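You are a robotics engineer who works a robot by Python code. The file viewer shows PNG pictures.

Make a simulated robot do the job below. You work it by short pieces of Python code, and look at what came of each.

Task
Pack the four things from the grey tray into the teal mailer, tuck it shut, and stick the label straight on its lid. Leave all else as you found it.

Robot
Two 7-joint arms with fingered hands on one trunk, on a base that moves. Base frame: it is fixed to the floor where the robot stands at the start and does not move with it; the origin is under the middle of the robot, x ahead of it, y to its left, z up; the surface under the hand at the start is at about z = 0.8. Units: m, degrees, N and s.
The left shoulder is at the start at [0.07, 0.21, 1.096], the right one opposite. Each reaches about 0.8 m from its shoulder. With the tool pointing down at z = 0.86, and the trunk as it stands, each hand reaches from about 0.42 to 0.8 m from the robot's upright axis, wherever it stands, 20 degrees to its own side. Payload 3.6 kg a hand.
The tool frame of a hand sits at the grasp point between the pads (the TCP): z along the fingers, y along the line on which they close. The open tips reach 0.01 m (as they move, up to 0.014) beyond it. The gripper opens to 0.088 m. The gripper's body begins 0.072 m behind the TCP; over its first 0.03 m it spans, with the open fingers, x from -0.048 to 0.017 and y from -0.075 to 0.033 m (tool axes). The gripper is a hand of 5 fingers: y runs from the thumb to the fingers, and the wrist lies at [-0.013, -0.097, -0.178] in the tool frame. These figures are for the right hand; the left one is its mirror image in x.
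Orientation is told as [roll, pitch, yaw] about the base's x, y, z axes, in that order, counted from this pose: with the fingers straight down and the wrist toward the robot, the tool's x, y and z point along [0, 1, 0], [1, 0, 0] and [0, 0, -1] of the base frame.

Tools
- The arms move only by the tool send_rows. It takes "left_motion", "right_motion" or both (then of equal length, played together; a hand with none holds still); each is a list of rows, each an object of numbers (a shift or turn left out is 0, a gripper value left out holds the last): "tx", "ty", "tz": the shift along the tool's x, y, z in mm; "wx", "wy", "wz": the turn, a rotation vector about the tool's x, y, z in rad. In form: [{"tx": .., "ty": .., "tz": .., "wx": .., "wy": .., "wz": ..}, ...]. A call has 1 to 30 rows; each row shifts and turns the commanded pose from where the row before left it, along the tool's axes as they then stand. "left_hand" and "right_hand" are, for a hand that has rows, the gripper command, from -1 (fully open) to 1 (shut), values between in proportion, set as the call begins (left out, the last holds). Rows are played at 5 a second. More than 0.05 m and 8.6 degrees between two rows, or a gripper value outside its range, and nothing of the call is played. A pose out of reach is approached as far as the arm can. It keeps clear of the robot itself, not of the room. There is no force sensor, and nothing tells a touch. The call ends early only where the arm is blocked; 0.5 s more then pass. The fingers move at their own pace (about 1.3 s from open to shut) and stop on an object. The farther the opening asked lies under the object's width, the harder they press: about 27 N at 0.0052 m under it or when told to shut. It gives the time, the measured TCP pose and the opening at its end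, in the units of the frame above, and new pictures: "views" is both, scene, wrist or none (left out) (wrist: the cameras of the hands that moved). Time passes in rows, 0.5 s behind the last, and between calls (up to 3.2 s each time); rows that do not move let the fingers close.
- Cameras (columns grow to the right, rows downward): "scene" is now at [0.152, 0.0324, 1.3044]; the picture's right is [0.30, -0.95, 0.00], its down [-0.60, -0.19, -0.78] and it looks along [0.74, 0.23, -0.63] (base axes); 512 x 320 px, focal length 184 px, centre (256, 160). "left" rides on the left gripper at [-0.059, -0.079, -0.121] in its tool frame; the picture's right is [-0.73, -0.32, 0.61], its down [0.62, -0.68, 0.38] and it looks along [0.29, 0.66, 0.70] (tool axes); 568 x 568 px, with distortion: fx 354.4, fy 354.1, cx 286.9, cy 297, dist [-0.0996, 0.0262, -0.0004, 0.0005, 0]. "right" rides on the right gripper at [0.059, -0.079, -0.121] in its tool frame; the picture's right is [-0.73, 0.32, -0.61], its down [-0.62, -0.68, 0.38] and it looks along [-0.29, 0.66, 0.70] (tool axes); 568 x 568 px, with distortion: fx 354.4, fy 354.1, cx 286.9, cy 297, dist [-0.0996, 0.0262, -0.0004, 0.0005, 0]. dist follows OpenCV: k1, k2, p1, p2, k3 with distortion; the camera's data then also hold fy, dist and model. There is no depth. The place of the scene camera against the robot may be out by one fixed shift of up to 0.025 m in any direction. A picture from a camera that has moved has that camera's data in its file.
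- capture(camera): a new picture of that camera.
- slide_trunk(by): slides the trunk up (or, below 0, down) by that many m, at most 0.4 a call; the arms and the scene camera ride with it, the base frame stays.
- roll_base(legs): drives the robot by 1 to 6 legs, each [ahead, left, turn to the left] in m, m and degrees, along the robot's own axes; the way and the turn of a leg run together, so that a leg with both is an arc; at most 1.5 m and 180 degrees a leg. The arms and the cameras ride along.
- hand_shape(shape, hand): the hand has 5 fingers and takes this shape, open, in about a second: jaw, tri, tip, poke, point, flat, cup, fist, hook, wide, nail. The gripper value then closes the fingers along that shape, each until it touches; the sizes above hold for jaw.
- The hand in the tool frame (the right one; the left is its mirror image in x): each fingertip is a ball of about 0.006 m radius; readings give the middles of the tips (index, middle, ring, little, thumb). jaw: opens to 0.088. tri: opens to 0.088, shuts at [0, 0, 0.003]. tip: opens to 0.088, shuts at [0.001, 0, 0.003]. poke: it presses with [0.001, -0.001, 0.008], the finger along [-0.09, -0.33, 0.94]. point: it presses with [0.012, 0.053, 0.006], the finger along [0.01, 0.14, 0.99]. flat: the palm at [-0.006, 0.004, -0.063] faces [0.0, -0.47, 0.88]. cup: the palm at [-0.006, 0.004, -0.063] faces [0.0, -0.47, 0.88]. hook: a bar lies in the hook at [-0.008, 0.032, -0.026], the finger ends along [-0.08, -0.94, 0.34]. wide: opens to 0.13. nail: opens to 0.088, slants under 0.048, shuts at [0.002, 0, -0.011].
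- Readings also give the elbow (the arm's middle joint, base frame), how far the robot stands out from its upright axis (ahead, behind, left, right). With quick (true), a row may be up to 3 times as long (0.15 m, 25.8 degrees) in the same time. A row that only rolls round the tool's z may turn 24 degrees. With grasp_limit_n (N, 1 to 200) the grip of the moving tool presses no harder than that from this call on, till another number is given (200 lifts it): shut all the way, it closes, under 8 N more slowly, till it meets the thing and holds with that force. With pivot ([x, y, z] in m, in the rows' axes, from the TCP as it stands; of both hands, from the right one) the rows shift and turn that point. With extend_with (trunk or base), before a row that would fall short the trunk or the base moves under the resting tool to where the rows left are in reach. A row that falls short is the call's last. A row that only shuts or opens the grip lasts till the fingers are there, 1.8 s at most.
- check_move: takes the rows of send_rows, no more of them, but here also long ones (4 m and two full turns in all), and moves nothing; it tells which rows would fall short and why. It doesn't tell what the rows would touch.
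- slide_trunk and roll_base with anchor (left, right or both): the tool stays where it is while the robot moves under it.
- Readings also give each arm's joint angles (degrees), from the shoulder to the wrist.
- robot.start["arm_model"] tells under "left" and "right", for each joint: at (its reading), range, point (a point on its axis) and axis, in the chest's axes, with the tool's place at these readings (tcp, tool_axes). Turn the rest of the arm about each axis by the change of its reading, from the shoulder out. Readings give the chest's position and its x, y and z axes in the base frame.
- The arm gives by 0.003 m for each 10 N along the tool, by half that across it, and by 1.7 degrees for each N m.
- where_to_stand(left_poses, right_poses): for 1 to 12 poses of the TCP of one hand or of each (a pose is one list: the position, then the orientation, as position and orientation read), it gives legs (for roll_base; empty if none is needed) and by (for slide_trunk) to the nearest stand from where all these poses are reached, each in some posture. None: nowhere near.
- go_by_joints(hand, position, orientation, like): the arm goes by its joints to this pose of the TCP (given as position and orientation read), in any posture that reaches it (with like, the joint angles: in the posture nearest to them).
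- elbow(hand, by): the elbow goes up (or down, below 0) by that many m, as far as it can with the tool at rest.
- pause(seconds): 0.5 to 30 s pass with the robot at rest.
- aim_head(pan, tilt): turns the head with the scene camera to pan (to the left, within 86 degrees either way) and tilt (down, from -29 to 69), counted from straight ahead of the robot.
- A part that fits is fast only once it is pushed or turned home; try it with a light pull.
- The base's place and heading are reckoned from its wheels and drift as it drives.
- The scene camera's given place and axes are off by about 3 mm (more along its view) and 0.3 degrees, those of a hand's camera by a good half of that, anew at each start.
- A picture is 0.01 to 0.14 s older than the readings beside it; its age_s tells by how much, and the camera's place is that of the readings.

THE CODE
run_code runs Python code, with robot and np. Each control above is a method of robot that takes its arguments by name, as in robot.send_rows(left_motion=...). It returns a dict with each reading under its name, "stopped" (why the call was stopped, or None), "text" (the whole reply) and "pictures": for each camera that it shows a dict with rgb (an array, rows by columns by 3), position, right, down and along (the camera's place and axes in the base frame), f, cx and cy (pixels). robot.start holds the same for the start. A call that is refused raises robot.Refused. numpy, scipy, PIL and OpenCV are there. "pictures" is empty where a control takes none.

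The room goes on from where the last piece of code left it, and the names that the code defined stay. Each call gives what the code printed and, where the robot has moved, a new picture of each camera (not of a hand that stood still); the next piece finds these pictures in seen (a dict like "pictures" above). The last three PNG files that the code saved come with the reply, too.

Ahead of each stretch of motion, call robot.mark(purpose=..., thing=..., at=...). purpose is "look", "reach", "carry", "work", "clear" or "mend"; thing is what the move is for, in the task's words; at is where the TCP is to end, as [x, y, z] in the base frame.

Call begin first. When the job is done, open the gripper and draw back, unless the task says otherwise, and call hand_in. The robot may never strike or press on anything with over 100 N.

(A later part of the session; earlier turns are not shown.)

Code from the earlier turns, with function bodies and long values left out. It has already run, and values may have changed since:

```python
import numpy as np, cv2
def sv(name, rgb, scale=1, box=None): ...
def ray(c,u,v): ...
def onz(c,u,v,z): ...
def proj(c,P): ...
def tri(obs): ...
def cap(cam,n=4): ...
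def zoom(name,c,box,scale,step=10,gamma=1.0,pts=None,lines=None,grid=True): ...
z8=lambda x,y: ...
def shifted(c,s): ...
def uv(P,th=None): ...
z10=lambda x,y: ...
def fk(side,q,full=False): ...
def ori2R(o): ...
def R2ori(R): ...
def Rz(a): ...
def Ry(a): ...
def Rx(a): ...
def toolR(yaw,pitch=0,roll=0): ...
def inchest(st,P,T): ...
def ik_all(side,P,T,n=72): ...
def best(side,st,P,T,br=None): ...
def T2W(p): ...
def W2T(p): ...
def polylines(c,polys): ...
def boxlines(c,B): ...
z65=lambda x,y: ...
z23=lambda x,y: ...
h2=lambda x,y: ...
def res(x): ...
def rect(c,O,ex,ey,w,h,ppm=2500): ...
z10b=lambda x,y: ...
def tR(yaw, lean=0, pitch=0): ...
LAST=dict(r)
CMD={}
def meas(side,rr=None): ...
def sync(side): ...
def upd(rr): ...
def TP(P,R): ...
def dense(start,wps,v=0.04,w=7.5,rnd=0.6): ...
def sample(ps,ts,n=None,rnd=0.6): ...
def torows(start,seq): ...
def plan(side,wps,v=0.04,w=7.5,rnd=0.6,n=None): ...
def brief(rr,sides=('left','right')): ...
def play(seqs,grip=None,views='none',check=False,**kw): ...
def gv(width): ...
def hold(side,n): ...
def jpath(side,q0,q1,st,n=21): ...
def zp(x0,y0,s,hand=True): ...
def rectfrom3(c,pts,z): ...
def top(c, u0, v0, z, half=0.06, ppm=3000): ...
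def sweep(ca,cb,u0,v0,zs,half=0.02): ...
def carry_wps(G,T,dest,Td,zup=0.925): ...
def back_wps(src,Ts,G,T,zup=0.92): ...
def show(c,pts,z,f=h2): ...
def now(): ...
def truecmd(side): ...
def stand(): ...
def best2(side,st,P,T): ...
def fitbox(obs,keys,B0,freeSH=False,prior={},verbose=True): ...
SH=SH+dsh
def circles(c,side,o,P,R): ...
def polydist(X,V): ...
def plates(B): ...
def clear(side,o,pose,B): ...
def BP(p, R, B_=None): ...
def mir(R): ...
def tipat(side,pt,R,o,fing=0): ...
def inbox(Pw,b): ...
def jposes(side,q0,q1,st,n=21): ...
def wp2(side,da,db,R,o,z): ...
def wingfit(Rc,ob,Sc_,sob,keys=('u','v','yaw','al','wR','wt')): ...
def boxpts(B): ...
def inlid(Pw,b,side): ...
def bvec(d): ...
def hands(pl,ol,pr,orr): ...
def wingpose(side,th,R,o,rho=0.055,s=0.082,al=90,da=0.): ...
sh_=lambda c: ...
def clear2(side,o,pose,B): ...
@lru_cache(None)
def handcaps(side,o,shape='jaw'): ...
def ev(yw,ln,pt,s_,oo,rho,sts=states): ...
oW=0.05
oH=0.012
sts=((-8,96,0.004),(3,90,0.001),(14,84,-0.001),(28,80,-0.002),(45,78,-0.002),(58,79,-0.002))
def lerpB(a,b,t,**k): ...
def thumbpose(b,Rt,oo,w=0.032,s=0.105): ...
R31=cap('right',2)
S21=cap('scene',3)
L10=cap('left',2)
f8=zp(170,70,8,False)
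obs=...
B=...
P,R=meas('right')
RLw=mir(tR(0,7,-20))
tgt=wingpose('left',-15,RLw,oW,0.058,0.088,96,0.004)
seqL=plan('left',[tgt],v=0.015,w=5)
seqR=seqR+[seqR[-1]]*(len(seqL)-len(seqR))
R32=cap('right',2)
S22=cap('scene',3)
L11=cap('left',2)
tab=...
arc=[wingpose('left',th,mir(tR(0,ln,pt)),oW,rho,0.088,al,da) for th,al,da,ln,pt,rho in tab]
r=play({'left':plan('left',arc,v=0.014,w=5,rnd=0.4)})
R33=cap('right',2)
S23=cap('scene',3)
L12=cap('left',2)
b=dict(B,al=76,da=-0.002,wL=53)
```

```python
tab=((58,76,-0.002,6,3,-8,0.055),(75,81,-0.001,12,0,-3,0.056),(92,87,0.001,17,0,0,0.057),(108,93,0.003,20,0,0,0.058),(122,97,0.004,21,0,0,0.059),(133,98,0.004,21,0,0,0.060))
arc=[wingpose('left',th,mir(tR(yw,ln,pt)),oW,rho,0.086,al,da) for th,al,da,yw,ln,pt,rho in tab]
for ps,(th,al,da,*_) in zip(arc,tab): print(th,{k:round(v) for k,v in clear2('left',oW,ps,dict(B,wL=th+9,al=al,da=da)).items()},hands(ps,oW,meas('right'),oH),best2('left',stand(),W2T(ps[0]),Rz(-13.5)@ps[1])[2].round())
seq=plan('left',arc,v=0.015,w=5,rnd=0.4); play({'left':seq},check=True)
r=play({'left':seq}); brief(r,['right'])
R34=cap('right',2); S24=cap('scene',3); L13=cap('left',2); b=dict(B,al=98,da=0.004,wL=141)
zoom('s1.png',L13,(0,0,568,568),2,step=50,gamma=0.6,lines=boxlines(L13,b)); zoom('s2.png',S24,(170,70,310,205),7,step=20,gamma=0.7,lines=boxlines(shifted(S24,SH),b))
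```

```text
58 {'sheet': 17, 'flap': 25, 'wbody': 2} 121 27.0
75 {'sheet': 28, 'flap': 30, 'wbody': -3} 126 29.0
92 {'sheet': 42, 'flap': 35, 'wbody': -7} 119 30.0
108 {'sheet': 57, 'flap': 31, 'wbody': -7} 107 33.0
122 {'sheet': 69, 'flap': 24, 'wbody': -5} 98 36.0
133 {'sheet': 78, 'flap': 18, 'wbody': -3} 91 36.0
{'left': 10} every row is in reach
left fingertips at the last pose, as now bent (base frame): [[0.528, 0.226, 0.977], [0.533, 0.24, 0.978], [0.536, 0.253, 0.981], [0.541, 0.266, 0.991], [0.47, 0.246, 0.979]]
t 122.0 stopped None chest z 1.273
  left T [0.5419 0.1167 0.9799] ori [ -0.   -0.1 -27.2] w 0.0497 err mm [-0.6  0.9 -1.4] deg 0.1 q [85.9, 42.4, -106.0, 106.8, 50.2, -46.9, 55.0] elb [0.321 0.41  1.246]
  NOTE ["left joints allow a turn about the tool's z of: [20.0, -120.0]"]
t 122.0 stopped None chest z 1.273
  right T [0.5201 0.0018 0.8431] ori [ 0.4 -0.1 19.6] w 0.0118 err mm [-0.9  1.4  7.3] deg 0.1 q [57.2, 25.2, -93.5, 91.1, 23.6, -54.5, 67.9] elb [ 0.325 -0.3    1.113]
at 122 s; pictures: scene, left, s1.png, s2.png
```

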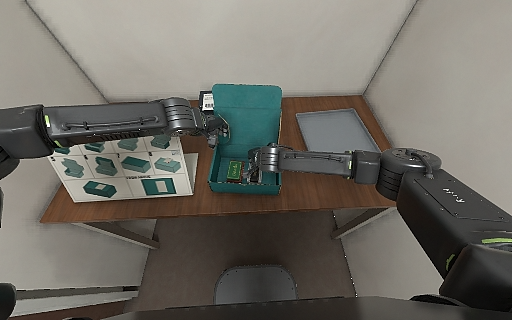

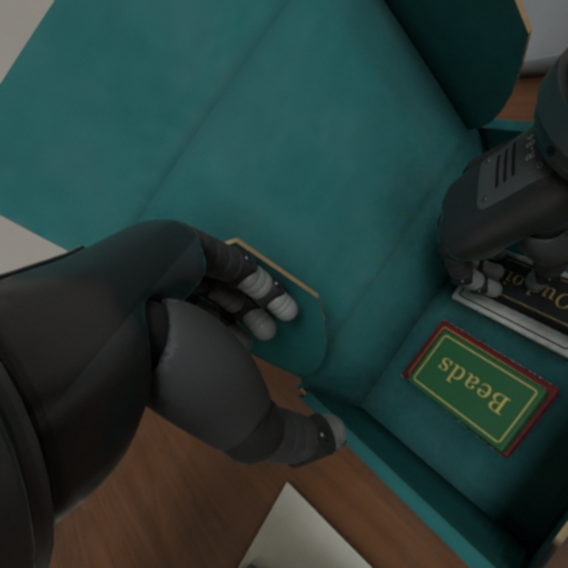

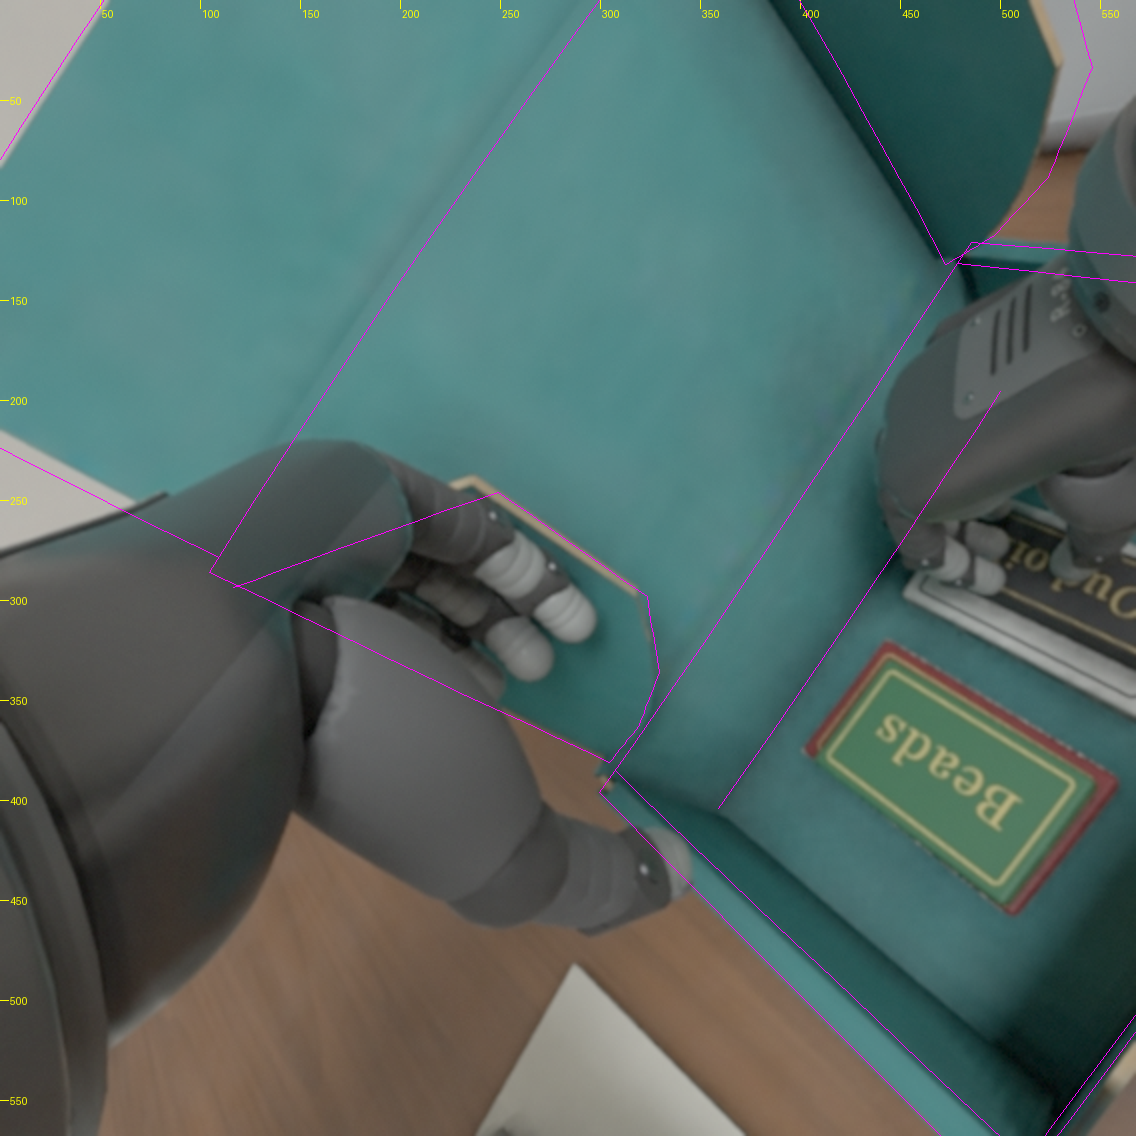

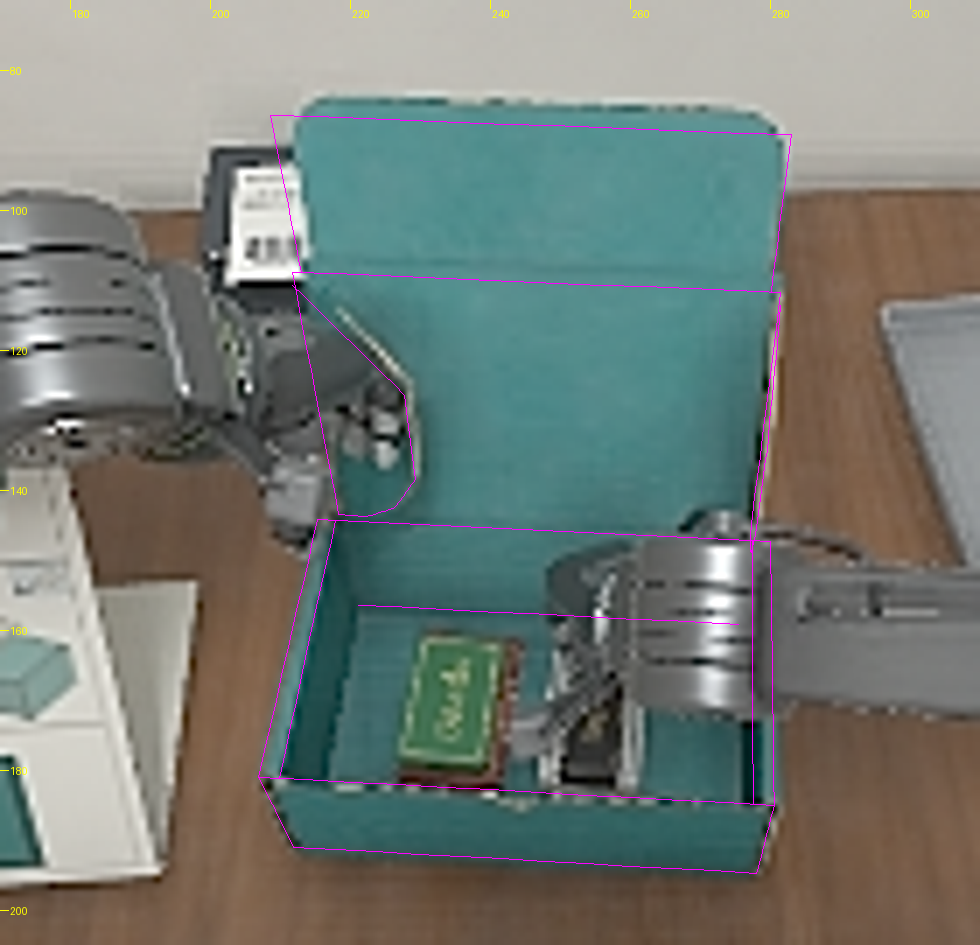

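```python
import inspect
print(B)
print(stand())
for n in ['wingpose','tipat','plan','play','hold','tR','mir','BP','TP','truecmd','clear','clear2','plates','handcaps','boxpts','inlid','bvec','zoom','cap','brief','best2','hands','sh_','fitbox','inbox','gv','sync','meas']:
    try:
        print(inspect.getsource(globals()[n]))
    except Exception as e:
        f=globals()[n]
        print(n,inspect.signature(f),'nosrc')
```

```text
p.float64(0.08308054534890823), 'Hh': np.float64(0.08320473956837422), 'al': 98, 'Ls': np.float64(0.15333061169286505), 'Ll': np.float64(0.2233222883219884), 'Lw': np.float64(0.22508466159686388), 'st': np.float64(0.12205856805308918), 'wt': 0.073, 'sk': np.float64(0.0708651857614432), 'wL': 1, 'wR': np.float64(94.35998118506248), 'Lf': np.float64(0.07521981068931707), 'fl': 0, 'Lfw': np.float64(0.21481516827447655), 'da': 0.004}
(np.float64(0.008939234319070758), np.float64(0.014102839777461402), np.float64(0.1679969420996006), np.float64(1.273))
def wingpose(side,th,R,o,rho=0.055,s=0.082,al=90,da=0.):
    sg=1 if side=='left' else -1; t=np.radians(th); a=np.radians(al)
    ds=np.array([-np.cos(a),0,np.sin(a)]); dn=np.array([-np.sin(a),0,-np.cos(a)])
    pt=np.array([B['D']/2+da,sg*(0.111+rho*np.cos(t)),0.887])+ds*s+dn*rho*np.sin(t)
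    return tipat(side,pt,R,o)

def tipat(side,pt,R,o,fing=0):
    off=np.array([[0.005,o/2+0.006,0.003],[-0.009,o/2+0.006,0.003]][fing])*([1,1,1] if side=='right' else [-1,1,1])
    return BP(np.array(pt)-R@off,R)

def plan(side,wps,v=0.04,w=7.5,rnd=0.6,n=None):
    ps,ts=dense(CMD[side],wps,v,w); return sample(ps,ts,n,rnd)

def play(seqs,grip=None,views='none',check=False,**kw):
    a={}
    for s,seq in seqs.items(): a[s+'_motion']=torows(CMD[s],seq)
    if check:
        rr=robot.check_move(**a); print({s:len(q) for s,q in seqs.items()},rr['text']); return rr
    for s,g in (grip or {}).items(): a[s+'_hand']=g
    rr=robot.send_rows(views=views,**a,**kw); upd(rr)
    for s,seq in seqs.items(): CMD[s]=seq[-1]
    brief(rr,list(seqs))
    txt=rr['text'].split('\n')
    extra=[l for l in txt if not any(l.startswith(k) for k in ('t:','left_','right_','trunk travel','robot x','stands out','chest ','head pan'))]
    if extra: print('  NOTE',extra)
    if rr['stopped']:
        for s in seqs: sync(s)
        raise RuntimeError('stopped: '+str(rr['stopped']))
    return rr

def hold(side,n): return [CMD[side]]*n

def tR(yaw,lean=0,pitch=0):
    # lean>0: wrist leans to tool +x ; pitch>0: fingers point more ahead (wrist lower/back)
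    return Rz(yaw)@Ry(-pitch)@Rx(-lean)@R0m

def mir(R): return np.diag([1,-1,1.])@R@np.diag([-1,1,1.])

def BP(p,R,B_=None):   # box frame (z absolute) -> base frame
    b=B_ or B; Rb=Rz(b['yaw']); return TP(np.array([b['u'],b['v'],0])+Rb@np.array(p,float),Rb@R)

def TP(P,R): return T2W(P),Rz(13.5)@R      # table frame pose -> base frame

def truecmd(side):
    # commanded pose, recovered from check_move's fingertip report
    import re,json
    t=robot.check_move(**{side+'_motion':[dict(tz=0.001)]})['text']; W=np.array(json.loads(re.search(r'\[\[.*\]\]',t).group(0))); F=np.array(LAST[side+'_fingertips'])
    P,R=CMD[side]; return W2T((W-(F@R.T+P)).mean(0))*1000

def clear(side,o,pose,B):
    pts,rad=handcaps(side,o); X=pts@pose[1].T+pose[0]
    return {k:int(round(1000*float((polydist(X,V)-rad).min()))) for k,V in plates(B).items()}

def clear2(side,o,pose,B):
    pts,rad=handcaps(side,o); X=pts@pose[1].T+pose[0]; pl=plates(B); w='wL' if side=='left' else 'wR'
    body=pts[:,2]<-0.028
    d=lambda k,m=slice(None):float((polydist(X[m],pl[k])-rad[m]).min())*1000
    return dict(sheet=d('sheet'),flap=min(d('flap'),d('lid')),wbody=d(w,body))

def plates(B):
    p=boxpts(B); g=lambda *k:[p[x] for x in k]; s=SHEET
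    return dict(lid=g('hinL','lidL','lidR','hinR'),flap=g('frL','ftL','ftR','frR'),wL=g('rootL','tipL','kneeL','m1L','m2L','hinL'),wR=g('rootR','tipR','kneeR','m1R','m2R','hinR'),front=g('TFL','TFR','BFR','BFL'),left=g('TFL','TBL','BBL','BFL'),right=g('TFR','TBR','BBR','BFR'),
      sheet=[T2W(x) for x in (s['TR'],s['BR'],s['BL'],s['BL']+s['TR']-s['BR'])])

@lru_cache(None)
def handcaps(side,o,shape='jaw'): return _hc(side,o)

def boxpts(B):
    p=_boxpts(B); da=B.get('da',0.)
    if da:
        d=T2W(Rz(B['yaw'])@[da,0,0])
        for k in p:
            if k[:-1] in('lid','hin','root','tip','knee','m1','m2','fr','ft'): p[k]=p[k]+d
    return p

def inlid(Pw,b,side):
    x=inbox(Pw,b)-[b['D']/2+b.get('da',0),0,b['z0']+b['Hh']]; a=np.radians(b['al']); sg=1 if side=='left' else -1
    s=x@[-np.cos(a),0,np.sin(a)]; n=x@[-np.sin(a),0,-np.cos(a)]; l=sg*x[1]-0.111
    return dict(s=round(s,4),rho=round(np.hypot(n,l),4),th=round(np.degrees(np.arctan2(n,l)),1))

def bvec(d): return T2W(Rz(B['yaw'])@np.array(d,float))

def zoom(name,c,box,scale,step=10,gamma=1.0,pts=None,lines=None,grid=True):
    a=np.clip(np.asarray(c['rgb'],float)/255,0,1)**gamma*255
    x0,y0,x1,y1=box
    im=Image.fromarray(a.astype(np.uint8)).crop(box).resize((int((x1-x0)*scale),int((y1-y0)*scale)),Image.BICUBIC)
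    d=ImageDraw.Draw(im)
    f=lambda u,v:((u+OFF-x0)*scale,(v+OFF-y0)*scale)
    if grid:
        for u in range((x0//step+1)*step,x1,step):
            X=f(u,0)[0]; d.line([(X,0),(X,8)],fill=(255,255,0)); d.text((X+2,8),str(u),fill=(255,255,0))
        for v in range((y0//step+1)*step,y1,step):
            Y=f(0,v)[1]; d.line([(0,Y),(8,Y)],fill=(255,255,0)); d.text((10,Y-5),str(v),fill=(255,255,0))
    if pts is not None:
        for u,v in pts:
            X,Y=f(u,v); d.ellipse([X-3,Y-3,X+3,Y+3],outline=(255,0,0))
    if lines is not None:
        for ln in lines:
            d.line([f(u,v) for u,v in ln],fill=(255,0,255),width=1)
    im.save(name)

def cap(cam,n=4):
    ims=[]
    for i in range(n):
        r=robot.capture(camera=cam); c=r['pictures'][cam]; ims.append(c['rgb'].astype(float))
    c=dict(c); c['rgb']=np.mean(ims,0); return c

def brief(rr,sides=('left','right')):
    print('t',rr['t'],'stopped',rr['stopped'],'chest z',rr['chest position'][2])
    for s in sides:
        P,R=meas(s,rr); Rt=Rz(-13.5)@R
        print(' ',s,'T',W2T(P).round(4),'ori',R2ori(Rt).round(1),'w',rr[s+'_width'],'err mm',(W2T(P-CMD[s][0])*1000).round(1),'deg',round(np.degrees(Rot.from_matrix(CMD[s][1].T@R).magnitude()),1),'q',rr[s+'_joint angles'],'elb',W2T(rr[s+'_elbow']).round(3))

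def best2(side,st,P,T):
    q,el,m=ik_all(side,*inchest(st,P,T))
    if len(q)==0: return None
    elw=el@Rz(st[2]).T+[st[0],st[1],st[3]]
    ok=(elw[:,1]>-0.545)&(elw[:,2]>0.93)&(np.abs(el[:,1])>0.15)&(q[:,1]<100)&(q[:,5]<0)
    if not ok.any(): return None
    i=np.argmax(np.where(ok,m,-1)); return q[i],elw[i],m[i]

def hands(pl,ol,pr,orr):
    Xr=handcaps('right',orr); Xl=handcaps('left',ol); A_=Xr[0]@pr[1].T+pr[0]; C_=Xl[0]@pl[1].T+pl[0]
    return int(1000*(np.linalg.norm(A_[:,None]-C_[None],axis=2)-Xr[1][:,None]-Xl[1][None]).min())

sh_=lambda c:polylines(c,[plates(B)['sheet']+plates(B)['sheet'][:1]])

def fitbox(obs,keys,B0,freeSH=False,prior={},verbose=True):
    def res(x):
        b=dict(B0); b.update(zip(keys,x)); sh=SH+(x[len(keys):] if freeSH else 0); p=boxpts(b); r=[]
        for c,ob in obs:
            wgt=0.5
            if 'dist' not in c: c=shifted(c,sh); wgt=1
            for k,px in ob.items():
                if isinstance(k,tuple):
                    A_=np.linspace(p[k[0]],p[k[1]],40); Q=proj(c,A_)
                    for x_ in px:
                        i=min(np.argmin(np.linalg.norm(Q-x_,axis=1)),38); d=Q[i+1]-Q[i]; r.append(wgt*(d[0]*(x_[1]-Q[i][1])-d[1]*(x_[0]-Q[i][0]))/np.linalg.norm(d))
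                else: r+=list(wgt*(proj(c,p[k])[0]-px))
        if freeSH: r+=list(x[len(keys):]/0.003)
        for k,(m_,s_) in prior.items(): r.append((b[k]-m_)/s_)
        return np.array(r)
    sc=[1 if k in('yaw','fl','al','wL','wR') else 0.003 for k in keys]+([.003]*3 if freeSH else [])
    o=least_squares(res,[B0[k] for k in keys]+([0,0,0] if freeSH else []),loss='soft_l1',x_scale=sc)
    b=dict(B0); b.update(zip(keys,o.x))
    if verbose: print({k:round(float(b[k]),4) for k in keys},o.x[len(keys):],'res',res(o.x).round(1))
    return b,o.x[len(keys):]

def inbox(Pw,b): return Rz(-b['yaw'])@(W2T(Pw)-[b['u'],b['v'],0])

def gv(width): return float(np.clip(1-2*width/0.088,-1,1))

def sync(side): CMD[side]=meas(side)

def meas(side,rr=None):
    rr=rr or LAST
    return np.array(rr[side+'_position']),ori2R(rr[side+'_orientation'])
at 122 s; pictures: none, as the robot has not moved
```

```python
print(B)
S25=cap('scene'); L14=cap('left'); R35=cap('right')
zoom('s.png',S25,(100,0,400,260),3.5,20,0.8,lines=boxlines(shifted(S25,SH),dict(B,wL=141,al=101)))
zoom('l.png',L14,(0,0,568,568),1.8,50,0.8)
zoom('r.png',R35,(0,0,568,568),1.8,50,0.8)
```

```text
{'u': np.float64(0.509671790162365), 'v': np.float64(0.03303696918445696), 'yaw': np.float64(-6.144123863990542), 'z0': np.float64(0.8037667201810105), 'D': np.float64(0.15685252976602748), 'Lo': np.float64(0.24708959353050014), 'Li': np.float64(0.227106129120327), 'H': np.float64(0.08308054534890823), 'Hh': np.float64(0.08320473956837422), 'al': 98, 'Ls': np.float64(0.15333061169286505), 'Ll': np.float64(0.2233222883219884), 'Lw': np.float64(0.22508466159686388), 'st': np.float64(0.12205856805308918), 'wt': 0.073, 'sk': np.float64(0.0708651857614432), 'wL': 1, 'wR': np.float64(94.35998118506248), 'Lf': np.float64(0.07521981068931707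), 'fl': 0, 'Lfw': np.float64(0.21481516827447655), 'da': 0.004}
at 122 s; pictures: s.png, l.png, r.png
```

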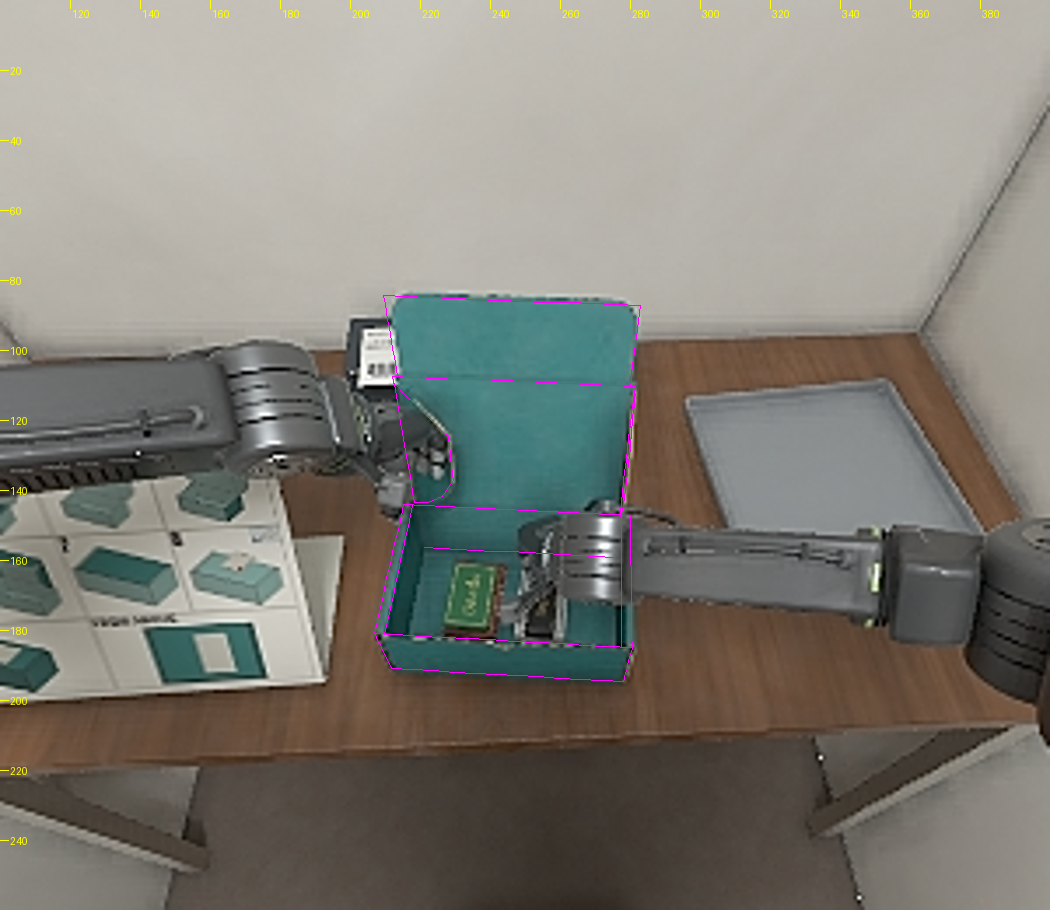

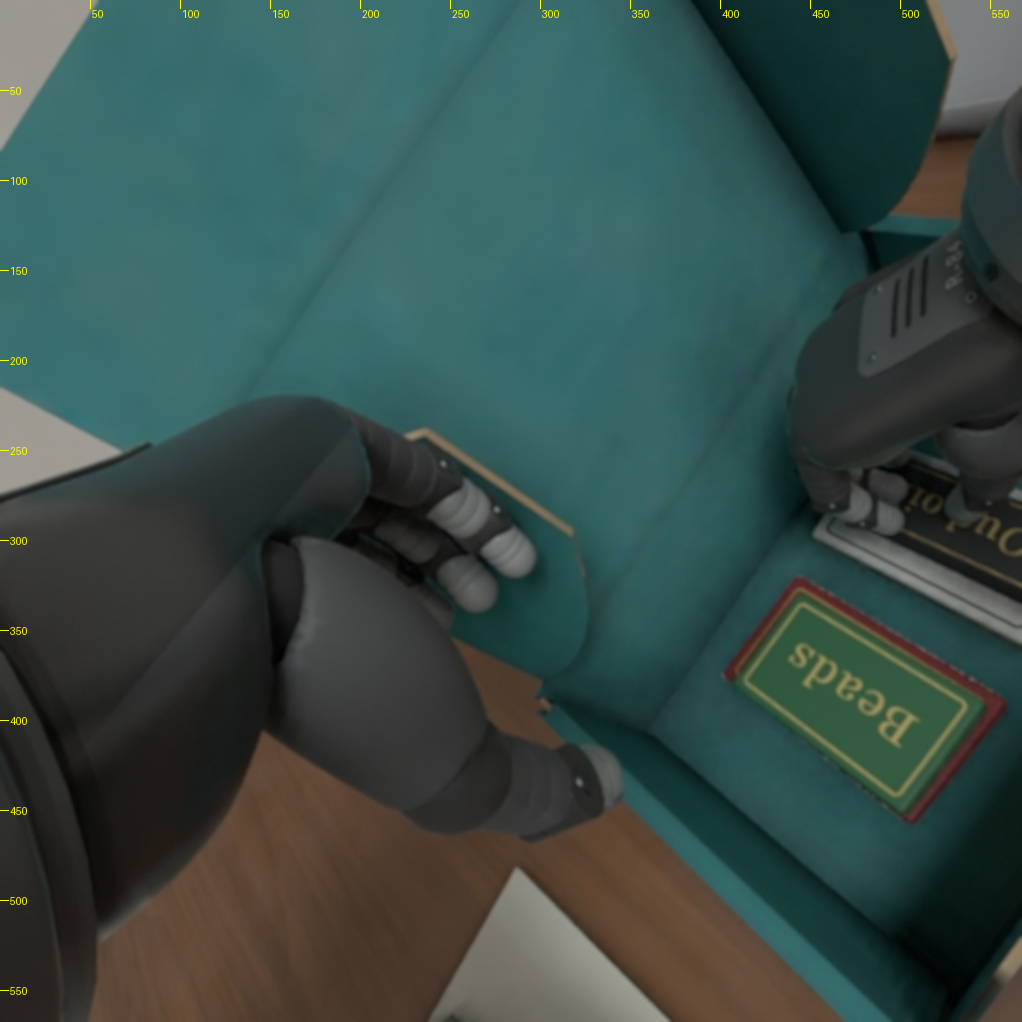

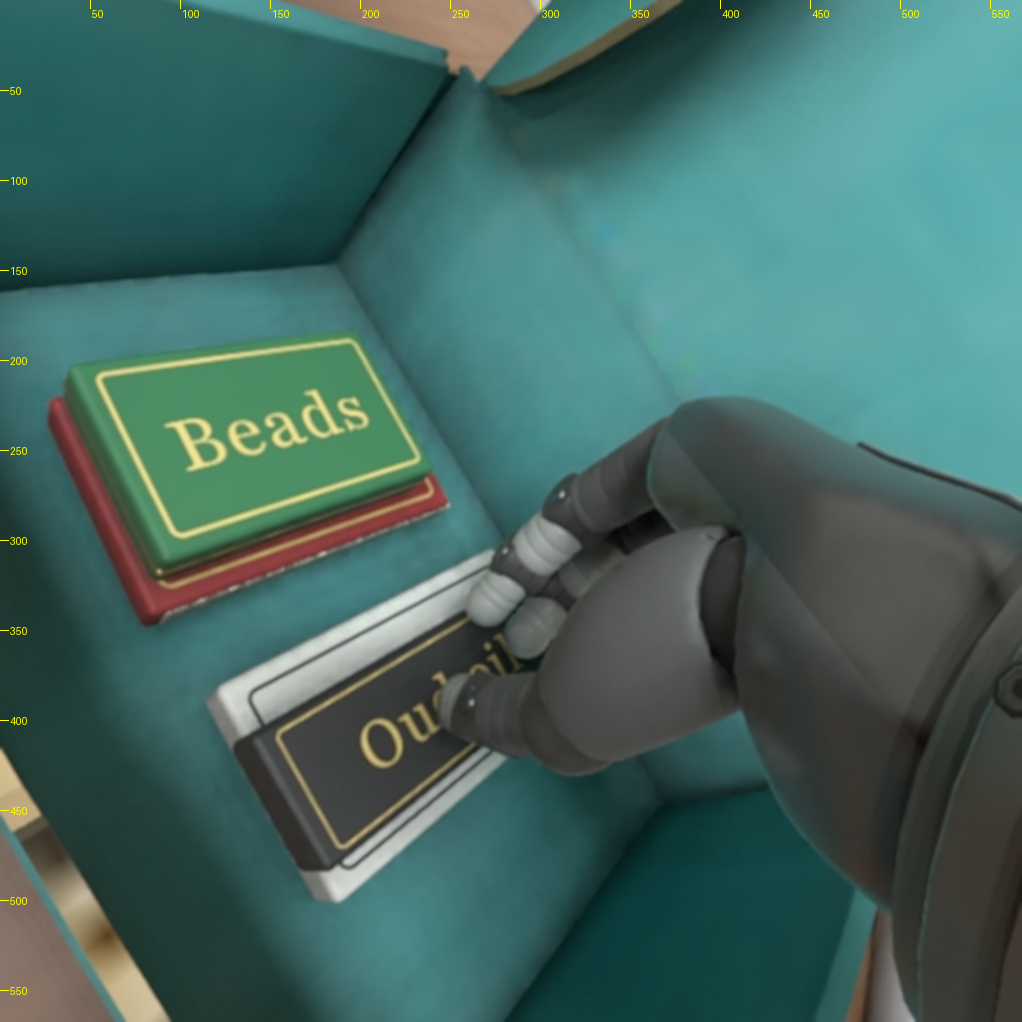

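```python
def flappt(al,fl,rho,b,da=0.002,out=0.):
    a=np.radians(al); d=np.radians(al-fl)
    return np.array([B['D']/2+da,b,0.887])+B['Ls']*np.array([-np.cos(a),0,np.sin(a)])+rho*np.array([-np.cos(d),0,np.sin(d)])+out*np.array([np.sin(d),0,np.cos(d)])
def flappose(al,fl,rho,b,psi,lag=0,da=0.002):
    R=tR(0,psi,90-(al-fl)-lag); return BP(flappt(al,fl,rho,b,da)-R@[0,0,0.003],R)
def toT(p): return W2T(p[0]),Rz(-13.5)@p[1]
st=stand(); pr=meas('right')
for psi in (20,35,50,65):
  for b in (0.03,0.06):
    print('psi',psi,'b',b)
    for al,fl in ((98,0),(99,35),(101,70),(103,106)):
        p=flappose(al,fl,0.056,b,psi); r=best2('left',st,*toT(p)); Bx=dict(B,al=al,fl=fl,wL=94,da=0.002)
        c=clear('left',0.003,p,Bx)
        print('   ',fl,None if r is None else (r[0].round(0),r[1].round(2),round(r[2],1)),'hands',hands(p,0.003,pr,0.012),{k:c[k] for k in('wL','left','front','sheet','lid')})
print(LAST['left_joint angles'],LAST['right_joint angles'])
print([j['range'] for j in robot.start['arm_model']['left']['joints']] if 'joints' in robot.start['arm_model']['left'] else robot.start['arm_model']['left'])
```

```text
psi 20 b 0.03
    0 (array([ 104.,   27., -112.,   82.,   92.,  -44.,   60.]), array([0.36, 0.34, 1.33]), np.float64(35.0)) hands 166 {'wL': 71, 'left': 210, 'front': 267, 'sheet': 151, 'lid': 45}
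    35 (array([ 81.,  42., -93., 113.,  17., -49.,  96.]), array([0.32, 0.41, 1.23]), np.float64(31.5)) hands 124 {'wL': 70, 'left': 206, 'front': 241, 'sheet': 131, 'lid': 45}
    70 (array([  6.,   9., -21., 112.,   3., -18.,  18.]), array([0.14, 0.26, 0.97]), np.float64(31.7)) hands 45 {'wL': 56, 'left': 145, 'front': 145, 'sheet': 117, 'lid': 45}
    106 (array([  30.,   28.,  -67.,   81., -119.,  -60.,  153.]), array([0.23, 0.34, 1.03]), np.float64(18.7)) hands 2 {'wL': 33, 'left': 5, 'front': 5, 'sheet': 56, 'lid': 43}
psi 20 b 0.06
    0 (array([ 102.,   31., -109.,   83.,   92.,  -46.,   55.]), array([0.35, 0.36, 1.32]), np.float64(35.2)) hands 182 {'wL': 59, 'left': 202, 'front': 267, 'sheet': 125, 'lid': 45}
    35 (array([ 65.,  46., -74., 113.,  21., -49.,  79.]), array([0.29, 0.42, 1.18]), np.float64(31.0)) hands 140 {'wL': 58, 'left': 198, 'front': 241, 'sheet': 108, 'lid': 45}
    70 (array([  6.,  12., -17., 113.,  14., -17.,  11.]), array([0.14, 0.28, 0.97]), np.float64(31.2)) hands 71 {'wL': 43, 'left': 147, 'front': 147, 'sheet': 90, 'lid': 45}
    106 (array([  34.,   33.,  -72.,   82., -115.,  -64.,  155.]), array([0.24, 0.37, 1.05]), np.float64(17.0)) hands 30 {'wL': 12, 'left': 8, 'front': 8, 'sheet': 34, 'lid': 43}
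psi 35 b 0.03
    0 (array([  97.,   33., -105.,   84.,   96.,  -37.,   57.]), array([0.35, 0.37, 1.3 ]), np.float64(42.2)) hands 166 {'wL': 64, 'left': 202, 'front': 267, 'sheet': 129, 'lid': 39}
    35 (array([ 37.,  32., -39., 109.,  34., -45.,  50.]), array([0.26, 0.37, 1.07]), np.float64(34.9)) hands 139 {'wL': 63, 'left': 199, 'front': 239, 'sheet': 107, 'lid': 39}
    70 (array([ 10.,  16., -20., 107.,  64., -13., -25.]), array([0.16, 0.3 , 0.98]), np.float64(37.4)) hands 76 {'wL': 53, 'left': 129, 'front': 129, 'sheet': 92, 'lid': 39}
    106 (array([  10.,   -4.,   -2.,   76.,  140.,  -56., -133.]), array([0.16, 0.2 , 0.98]), np.float64(19.1)) hands 35 {'wL': 14, 'left': 3, 'front': 3, 'sheet': 12, 'lid': 39}
psi 35 b 0.06
    0 (array([  94.,   37., -101.,   83.,   98.,  -39.,   51.]), array([0.34, 0.39, 1.29]), np.float64(42.0)) hands 182 {'wL': 50, 'left': 196, 'front': 267, 'sheet': 110, 'lid': 39}
    35 (array([ 33.,  33., -32., 109.,  40., -45.,  41.]), array([0.24, 0.38, 1.06]), np.float64(35.2)) hands 158 {'wL': 49, 'left': 193, 'front': 240, 'sheet': 85, 'lid': 39}
    70 (array([  8.,  15., -14., 106.,  77., -18., -38.]), array([0.15, 0.3 , 0.98]), np.float64(37.7)) hands 99 {'wL': 37, 'left': 138, 'front': 138, 'sheet': 70, 'lid': 39}
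    106 (array([  11.,   -1.,   -1.,   76.,  141.,  -58., -130.]), array([0.16, 0.22, 0.98]), np.float64(21.9)) hands 64 {'wL': 10, 'left': 16, 'front': 16, 'sheet': -5, 'lid': 39}
psi 50 b 0.03
    0 (array([ 86.,  38., -95.,  84., 104., -30.,  50.]), array([0.33, 0.39, 1.25]), np.float64(51.1)) hands 166 {'wL': 59, 'left': 194, 'front': 263, 'sheet': 98, 'lid': 32}
    35 (array([ 28.,  25., -25., 103.,  57., -40.,  26.]), array([0.23, 0.34, 1.03]), np.float64(41.2)) hands 140 {'wL': 59, 'left': 192, 'front': 213, 'sheet': 78, 'lid': 32}
    70 (array([ 15.,  21., -22.,  97., 122., -21., -68.]), array([0.18, 0.32, 1.  ]), np.float64(41.9)) hands 99 {'wL': 39, 'left': 118, 'front': 118, 'sheet': 48, 'lid': 32}
    106 (array([  18.,    4.,   -9.,   66.,  145.,  -66., -124.]), array([0.2 , 0.24, 0.99]), np.float64(15.5)) hands 70 {'wL': 3, 'left': 21, 'front': 25, 'sheet': -28, 'lid': 32}
psi 50 b 0.06
    0 (array([ 88.,  41., -97.,  83., 112., -30.,  42.]), array([0.33, 0.4 , 1.26]), np.float64(49.7)) hands 182 {'wL': 42, 'left': 187, 'front': 263, 'sheet': 84, 'lid': 32}
    35 (array([ 29.,  31., -27., 102.,  65., -36.,  24.]), array([0.23, 0.37, 1.05]), np.float64(42.1)) hands 158 {'wL': 42, 'left': 185, 'front': 223, 'sheet': 59, 'lid': 32}
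    70 (array([ 14.,  20., -16.,  96., 119., -27., -65.]), array([0.17, 0.32, 1.  ]), np.float64(43.1)) hands 123 {'wL': 33, 'left': 132, 'front': 133, 'sheet': 43, 'lid': 32}
    106 (array([  38.,   31.,  -67.,   65., -149.,  -67., -157.]), array([0.26, 0.36, 1.06]), np.float64(14.0)) hands 99 {'wL': -3, 'left': 33, 'front': 33, 'sheet': -40, 'lid': 32}
psi 65 b 0.03
    0 (array([ 70.,  40., -77.,  83., 111., -28.,  41.]), array([0.32, 0.4 , 1.19]), np.float64(52.8)) hands 166 {'wL': 48, 'left': 188, 'front': 256, 'sheet': 57, 'lid': 24}
    35 (array([ 30.,  28., -30.,  94.,  93., -30.,   4.]), array([0.24, 0.36, 1.05]), np.float64(50.1)) hands 140 {'wL': 48, 'left': 180, 'front': 186, 'sheet': 43, 'lid': 24}
    70 (array([ 19.,  14., -15.,  84., 127., -44., -68.]), array([0.2 , 0.29, 1.  ]), np.float64(36.6)) hands 118 {'wL': 22, 'left': 107, 'front': 114, 'sheet': 2, 'lid': 24}
    106 (array([  32.,   13.,  -28.,   50.,  160.,  -77., -123.]), array([0.26, 0.28, 1.03]), np.float64(3.9)) hands 100 {'wL': -14, 'left': 34, 'front': 40, 'sheet': -28, 'lid': 24}
psi 65 b 0.06
    0 (array([ 66.,  42., -72.,  81., 113., -33.,  36.]), array([0.31, 0.41, 1.18]), np.float64(48.4)) hands 182 {'wL': 37, 'left': 180, 'front': 256, 'sheet': 51, 'lid': 24}
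    35 (array([ 32.,  35., -33.,  93., 105., -28.,  -4.]), array([0.24, 0.39, 1.06]), np.float64(51.5)) hands 158 {'wL': 37, 'left': 179, 'front': 198, 'sheet': 29, 'lid': 24}
    70 (array([  59.,   45.,  -91.,   83., -129.,  -47., -132.]), array([0.28, 0.42, 1.15]), np.float64(33.8)) hands 138 {'wL': 26, 'left': 126, 'front': 131, 'sheet': -1, 'lid': 24}
    106 (array([  33.,   15.,  -28.,   48.,  162.,  -80., -122.]), array([0.26, 0.29, 1.03]), np.float64(0.8)) hands 117 {'wL': -13, 'left': 44, 'front': 50, 'sheet': -29, 'lid': 24}
[85.9, 42.4, -106.0, 106.8, 50.2, -46.9, 55.0] [57.2, 25.2, -93.5, 91.1, 23.6, -54.5, 67.9]
{'at': [-60.88, 76.87, 87.74, 124.59, 85.84, -80.79, 21.74], 'range': [[-66.0, 170.0], [-23.0, 147.0], [-147.0, 147.0], [2.0, 144.0], [-164.0, 164.0], [-81.0, 81.0], [-172.0, 172.0]], 'point': [[0.0688, 0.1416, -0.0008], [0.0688, 0.2095, -0.0007], [0.0506, 0.2991, -0.0108], [0.0333, 0.5149, -0.0216], [0.12, 0.5078, 0.0226], [0.284, 0.4353, 0.1067], [0.3171, 0.4353, 0.0628]], 'axis': [[0.0, -1.0, -0.0007], [0.4875, 0.0006, -0.8731], [0.1984, -0.9739, 0.11], [0.4536, -0.0083, -0.8912], [-0.8279, 0.3663, -0.4248], [-0.2962, -0.9286, -0.2234], [-0.6027, 0.0003, 0.7979]], 'slides': [False, False, False, False, False, False, False], 'tcp': [0.381, 0.4226, -0.071], 'tool_axes': [[0.0008, 1.0, 0.0002], [1.0, -0.0008, 0.0012], [0.0012, 0.0002, -1.0]]}
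at 122 s; pictures: none, as the robot has not moved
```

```python
def pinchpose(al,fl,rho,b,pitch,da=0.002,yaw=0,lean=0):
    R=tR(yaw,lean,pitch); return BP(flappt(al,fl,rho,b,da)-R@[0,0,0.003],R)
def pushpose(al,fl,rho,b,R,o,da=0.004,fing=1):
    return tipat('left',flappt(al,fl,rho,b,da,out=0.0075),R,o,fing)
for b in (0.0,0.03):
    print('b',b)
    for al,fl,pi in ((98,0,5),(99,30,22),(100,60,40),(100,85,52)):
        p=pinchpose(al,fl,0.061,b,pi); r=best2('left',st,*toT(p)); print('  pinch',al,fl,None if r is None else (r[0].round(0),r[1].round(2),round(r[2],1)))
    for yw,pi in ((0,52),(-20,52),(-35,52),(-20,42)):
      for al,fl in ((70,97),(40,108),(22,106)):
        p=pushpose(al,fl,0.055,b,tR(yw,0,pi),0.022); r=best2('left',st,*toT(p)); c=clear('left',0.022,p,dict(B,al=al,fl=fl,wL=94))
        print('  push',yw,pi,al,fl,None if r is None else (r[0].round(0),r[1].round(2),round(r[2],1)),{k:c[k] for k in('flap','front','sheet','lid')},W2T(p[0]+p[1]@[0.013,-0.097,-0.178]).round(2))
for yw in (60,75,90):
  for pi in (0,10,20):
    p=tipat('right',[-0.045,-0.121,0.893],tR(yw,0,pi),0.088,1); r=best2('right',st,*toT(p)); c=clear('right',0.088,p,dict(B,al=60,fl=100,wL=94))
    print('wall',yw,pi,None if r is None else (r[0].round(0),r[1].round(2),round(r[2],1)),{k:c[k] for k in('wR','right','lid')})
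print(LAST['text'])
```

```text
b 0.0
  pinch 98 0 (array([ 111.,   16., -119.,   89.,   67.,  -53.,   81.]), array([0.36, 0.28, 1.37]), np.float64(27.9))
  pinch 99 30 (array([ 113.,   17., -126.,  108.,   36.,  -60.,  112.]), array([0.36, 0.29, 1.38]), np.float64(20.8))
  pinch 100 60 (array([ 16.,  -2., -31., 116., -26., -61.,  26.]), array([0.19, 0.2 , 0.99]), np.float64(20.4))
  pinch 100 85 (array([ 11.,   7., -38., 115., -43., -46.,  48.]), array([0.16, 0.24, 0.98]), np.float64(29.4))
  push 0 52 70 97 (array([-11.,   4., -36., 120., -61., -35.,  53.]), array([0.04, 0.23, 0.97]), np.float64(24.1)) {'flap': 1, 'front': 96, 'sheet': 178, 'lid': 48} [0.28 0.06 1.03]
  push 0 52 40 108 (array([-15.,  11., -41., 111., -86., -36.,  83.]), array([0.02, 0.26, 0.97]), np.float64(32.6)) {'flap': 1, 'front': 15, 'sheet': 172, 'lid': 36} [0.24 0.07 0.96]
  push 0 52 22 106 (array([-11.,  15., -48., 102., -94., -43.,  98.]), array([0.04, 0.28, 0.97]), np.float64(38.0)) {'flap': 1, 'front': -1, 'sheet': 165, 'lid': 29} [0.23 0.07 0.91]
  push -20 52 70 97 (array([-14.,   2., -20., 123.,  18., -21., -20.]), array([0.03, 0.22, 0.97]), np.float64(21.1)) {'flap': 1, 'front': 96, 'sheet': 172, 'lid': 45} [0.3  0.13 1.03]
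  push -20 52 40 108 (array([-22.,   7., -22., 115.,  51.,  -5., -54.]), array([-0.01,  0.25,  0.98]), np.float64(29.4)) {'flap': -1, 'front': 16, 'sheet': 166, 'lid': 32} [0.26 0.14 0.96]
  push -20 52 22 106 (array([ -15.,   19.,  -35.,  106., -114.,  -14.,  121.]), array([0.02, 0.31, 0.98]), np.float64(38.3)) {'flap': -2, 'front': -3, 'sheet': 156, 'lid': 22} [0.25 0.14 0.91]
  push -35 52 70 97 (array([-10.,   5., -12., 120.,  59., -34., -52.]), array([0.05, 0.24, 0.97]), np.float64(24.1)) {'flap': -1, 'front': 96, 'sheet': 155, 'lid': 40} [0.33 0.18 1.03]
  push -35 52 40 108 (array([-18.,   9., -15., 112.,  86., -25., -81.]), array([0.01, 0.27, 0.97]), np.float64(31.5)) {'flap': -4, 'front': 16, 'sheet': 148, 'lid': 24} [0.29 0.18 0.96]
  push -35 52 22 106 (array([ 30.,  45., -91., 104., -90., -41., 132.]), array([0.2 , 0.42, 1.07]), np.float64(39.9)) {'flap': -5, 'front': -3, 'sheet': 135, 'lid': 13} [0.28 0.18 0.91]
  push -20 42 70 97 (array([-12.,  -3., -19., 127.,  11., -39., -17.]), array([0.04, 0.2 , 0.97]), np.float64(16.7)) {'flap': 1, 'front': 98, 'sheet': 174, 'lid': 44} [0.3  0.13 1.07]
  push -20 42 40 108 (array([-22.,   3., -20., 121.,  16., -22., -21.]), array([-0.01,  0.23,  0.98]), np.float64(23.2)) {'flap': -1, 'front': 21, 'sheet': 168, 'lid': 26} [0.26 0.13 1.  ]
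  push -20 42 22 106 (array([-21.,  10., -25., 113.,  -2., -11.,   2.]), array([-0.01,  0.26,  0.98]), np.float64(31.2)) {'flap': -2, 'front': -3, 'sheet': 158, 'lid': 14} [0.25 0.14 0.95]
b 0.03
  pinch 98 0 (array([ 110.,   21., -117.,   91.,   65.,  -53.,   78.]), array([0.36, 0.31, 1.36]), np.float64(27.7))
  pinch 99 30 (array([ 112.,   24., -125.,  110.,   33.,  -59.,  109.]), array([0.35, 0.32, 1.37]), np.float64(21.7))
  pinch 100 60 (array([ 16.,   2., -28., 118., -21., -60.,  24.]), array([0.19, 0.22, 0.98]), np.float64(20.9))
  pinch 100 85 (array([  8.,   7., -32., 117., -38., -42.,  41.]), array([0.14, 0.25, 0.97]), np.float64(27.2))
  push 0 52 70 97 (array([-16.,  -1., -27., 122., -50., -25.,  40.]), array([0.02, 0.21, 0.97]), np.float64(21.6)) {'flap': 1, 'front': 96, 'sheet': 149, 'lid': 48} [0.28 0.09 1.03]
  push 0 52 40 108 (array([-21.,   7., -31., 114., -88., -25.,  83.]), array([-0.01,  0.25,  0.98]), np.float64(30.2)) {'flap': 1, 'front': 15, 'sheet': 143, 'lid': 36} [0.24 0.1  0.96]
  push 0 52 22 106 (array([-13.,  19., -44., 105., -93., -41., 100.]), array([0.03, 0.3 , 0.98]), np.float64(39.2)) {'flap': 1, 'front': -1, 'sheet': 136, 'lid': 29} [0.23 0.1  0.91]
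  push -20 52 70 97 (array([-16.,   0., -13., 124.,  36., -25., -37.]), array([0.02, 0.22, 0.97]), np.float64(20.1)) {'flap': 1, 'front': 96, 'sheet': 145, 'lid': 45} [0.3  0.16 1.03]
  push -20 52 40 108 (array([-23.,   9., -17., 116.,  72.,  -8., -71.]), array([-0.01,  0.26,  0.98]), np.float64(28.4)) {'flap': -1, 'front': 16, 'sheet': 139, 'lid': 32} [0.26 0.17 0.96]
  push -20 52 22 106 (array([ -17.,   22.,  -31.,  107., -124.,  -12.,  134.]), array([0.02, 0.33, 0.99]), np.float64(37.3)) {'flap': -2, 'front': -3, 'sheet': 130, 'lid': 22} [0.25 0.17 0.91]
  push -35 52 70 97 (array([-11.,   3.,  -5., 120.,  65., -40., -58.]), array([0.05, 0.24, 0.97]), np.float64(24.0)) {'flap': -1, 'front': 96, 'sheet': 133, 'lid': 40} [0.33 0.21 1.03]
  push -35 52 40 108 (array([-19.,  11., -11., 113.,  91., -28., -83.]), array([0.01, 0.28, 0.98]), np.float64(31.4)) {'flap': -4, 'front': 16, 'sheet': 127, 'lid': 24} [0.29 0.21 0.96]
  push -35 52 22 106 (array([ -17.,   18.,  -18.,  104.,  120.,  -21., -111.]), array([0.02, 0.31, 0.98]), np.float64(40.2)) {'flap': -5, 'front': -3, 'sheet': 115, 'lid': 13} [0.28 0.21 0.91]
  push -20 42 70 97 (array([-13.,  -5., -11., 128.,  22., -42., -27.]), array([0.04, 0.19, 0.97]), np.float64(15.6)) {'flap': 1, 'front': 98, 'sheet': 145, 'lid': 44} [0.31 0.16 1.07]
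  push -20 42 40 108 (array([-23.,   1., -13., 122.,  33., -25., -38.]), array([-0.02,  0.22,  0.98]), np.float64(22.1)) {'flap': -1, 'front': 21, 'sheet': 139, 'lid': 26} [0.27 0.16 1.  ]
  push -20 42 22 106 (array([-23.,   8., -18., 114.,  34., -12., -34.]), array([-0.02,  0.26,  0.98]), np.float64(30.1)) {'flap': -2, 'front': -3, 'sheet': 132, 'lid': 14} [0.26 0.16 0.95]
wall 60 0 (array([  79.,   56., -117.,  120.,   41.,  -29.,   35.]), array([ 0.27, -0.44,  1.22]), np.float64(24.3)) {'wR': 14, 'right': 0, 'lid': 59}
wall 60 10 (array([  75.,   59., -119.,  119.,   14.,  -18.,   55.]), array([ 0.25, -0.45,  1.21]), np.float64(25.4)) {'wR': 19, 'right': 0, 'lid': 66}
wall 60 20 (array([  61.,   62., -110.,  115.,  -29.,  -11.,   89.]), array([ 0.22, -0.45,  1.18]), np.float64(28.7)) {'wR': 22, 'right': 0, 'lid': 73}
wall 75 0 (array([  74.,   57., -109.,  113.,   75.,  -28.,  -12.]), array([ 0.26, -0.44,  1.21]), np.float64(31.4)) {'wR': 11, 'right': 0, 'lid': 54}
wall 75 10 (array([  70.,   60., -110.,  110.,   92.,  -15.,  -33.]), array([ 0.24, -0.45,  1.2 ]), np.float64(33.8)) {'wR': 15, 'right': 0, 'lid': 59}
wall 75 20 (array([ 49.,  62., -90., 106., 125., -16., -74.]), array([ 0.21, -0.45,  1.16]), np.float64(38.1)) {'wR': 19, 'right': 0, 'lid': 66}
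wall 90 0 (array([ 69.,  55., -99., 104.,  99., -38., -47.]), array([ 0.26, -0.43,  1.19]), np.float64(39.8)) {'wR': 4, 'right': 0, 'lid': 47}
wall 90 10 (array([  65.,   57., -100.,  100.,  120.,  -32.,  -71.]), array([ 0.25, -0.44,  1.19]), np.float64(43.7)) {'wR': 9, 'right': 0, 'lid': 53}
wall 90 20 (array([ 42.,  56., -74.,  95., 125., -40., -85.]), array([ 0.22, -0.44,  1.13]), np.float64(38.9)) {'wR': 13, 'right': 0, 'lid': 57}
t: 122.0
left_position: [0.4997, 0.24, 0.9799]
left_orientation: [0.0, -0.1, -13.7]
left_width: 0.0497
left_shape: jaw
left_fingertips: [[-0.0052, 0.0314, 0.004], [0.0097, 0.0295, 0.0038], [0.023, 0.0302, 0.0004], [0.0363, 0.0329, -0.0096], [0.0004, -0.0307, 0.0015]]
left_joint angles: [85.9, 42.4, -106.0, 106.8, 50.2, -46.9, 55.0]
left_elbow: [0.216, 0.4739, 1.2463]
right_position: [0.5053, 0.1232, 0.8431]
right_orientation: [0.4, -0.1, 33.1]
right_width: 0.0118
right_shape: jaw
right_fingertips: [[0.0052, 0.0131, 0.0023], [-0.009, 0.012, 0.0043], [-0.0231, 0.0126, 0.0011], [-0.0366, 0.0134, -0.0099], [-0.0003, -0.0128, 0.0033]]
right_joint angles: [57.2, 25.2, -93.5, 91.1, 23.6, -54.5, 67.9]
right_elbow: [0.3859, -0.216, 1.1134]
left joints allow a turn about the tool's z of: [20.0, -120.0]
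trunk travel left (down, up): [-0.813, 0.127]
robot x, y, heading: [0.0064, 0.0169, 13.7]
stands out: [0.594, 0.267, 0.468, 0.378]
chest position: [0.0054, 0.0158, 1.273]
chest axes: [[0.9717, 0.2363, 0.0], [-0.2363, 0.9717, -0.0007], [-0.0002, 0.0007, 1.0]]
head pan, tilt: [-2.9, 56.9]
at 122 s; pictures: none, as the robot has not moved
```

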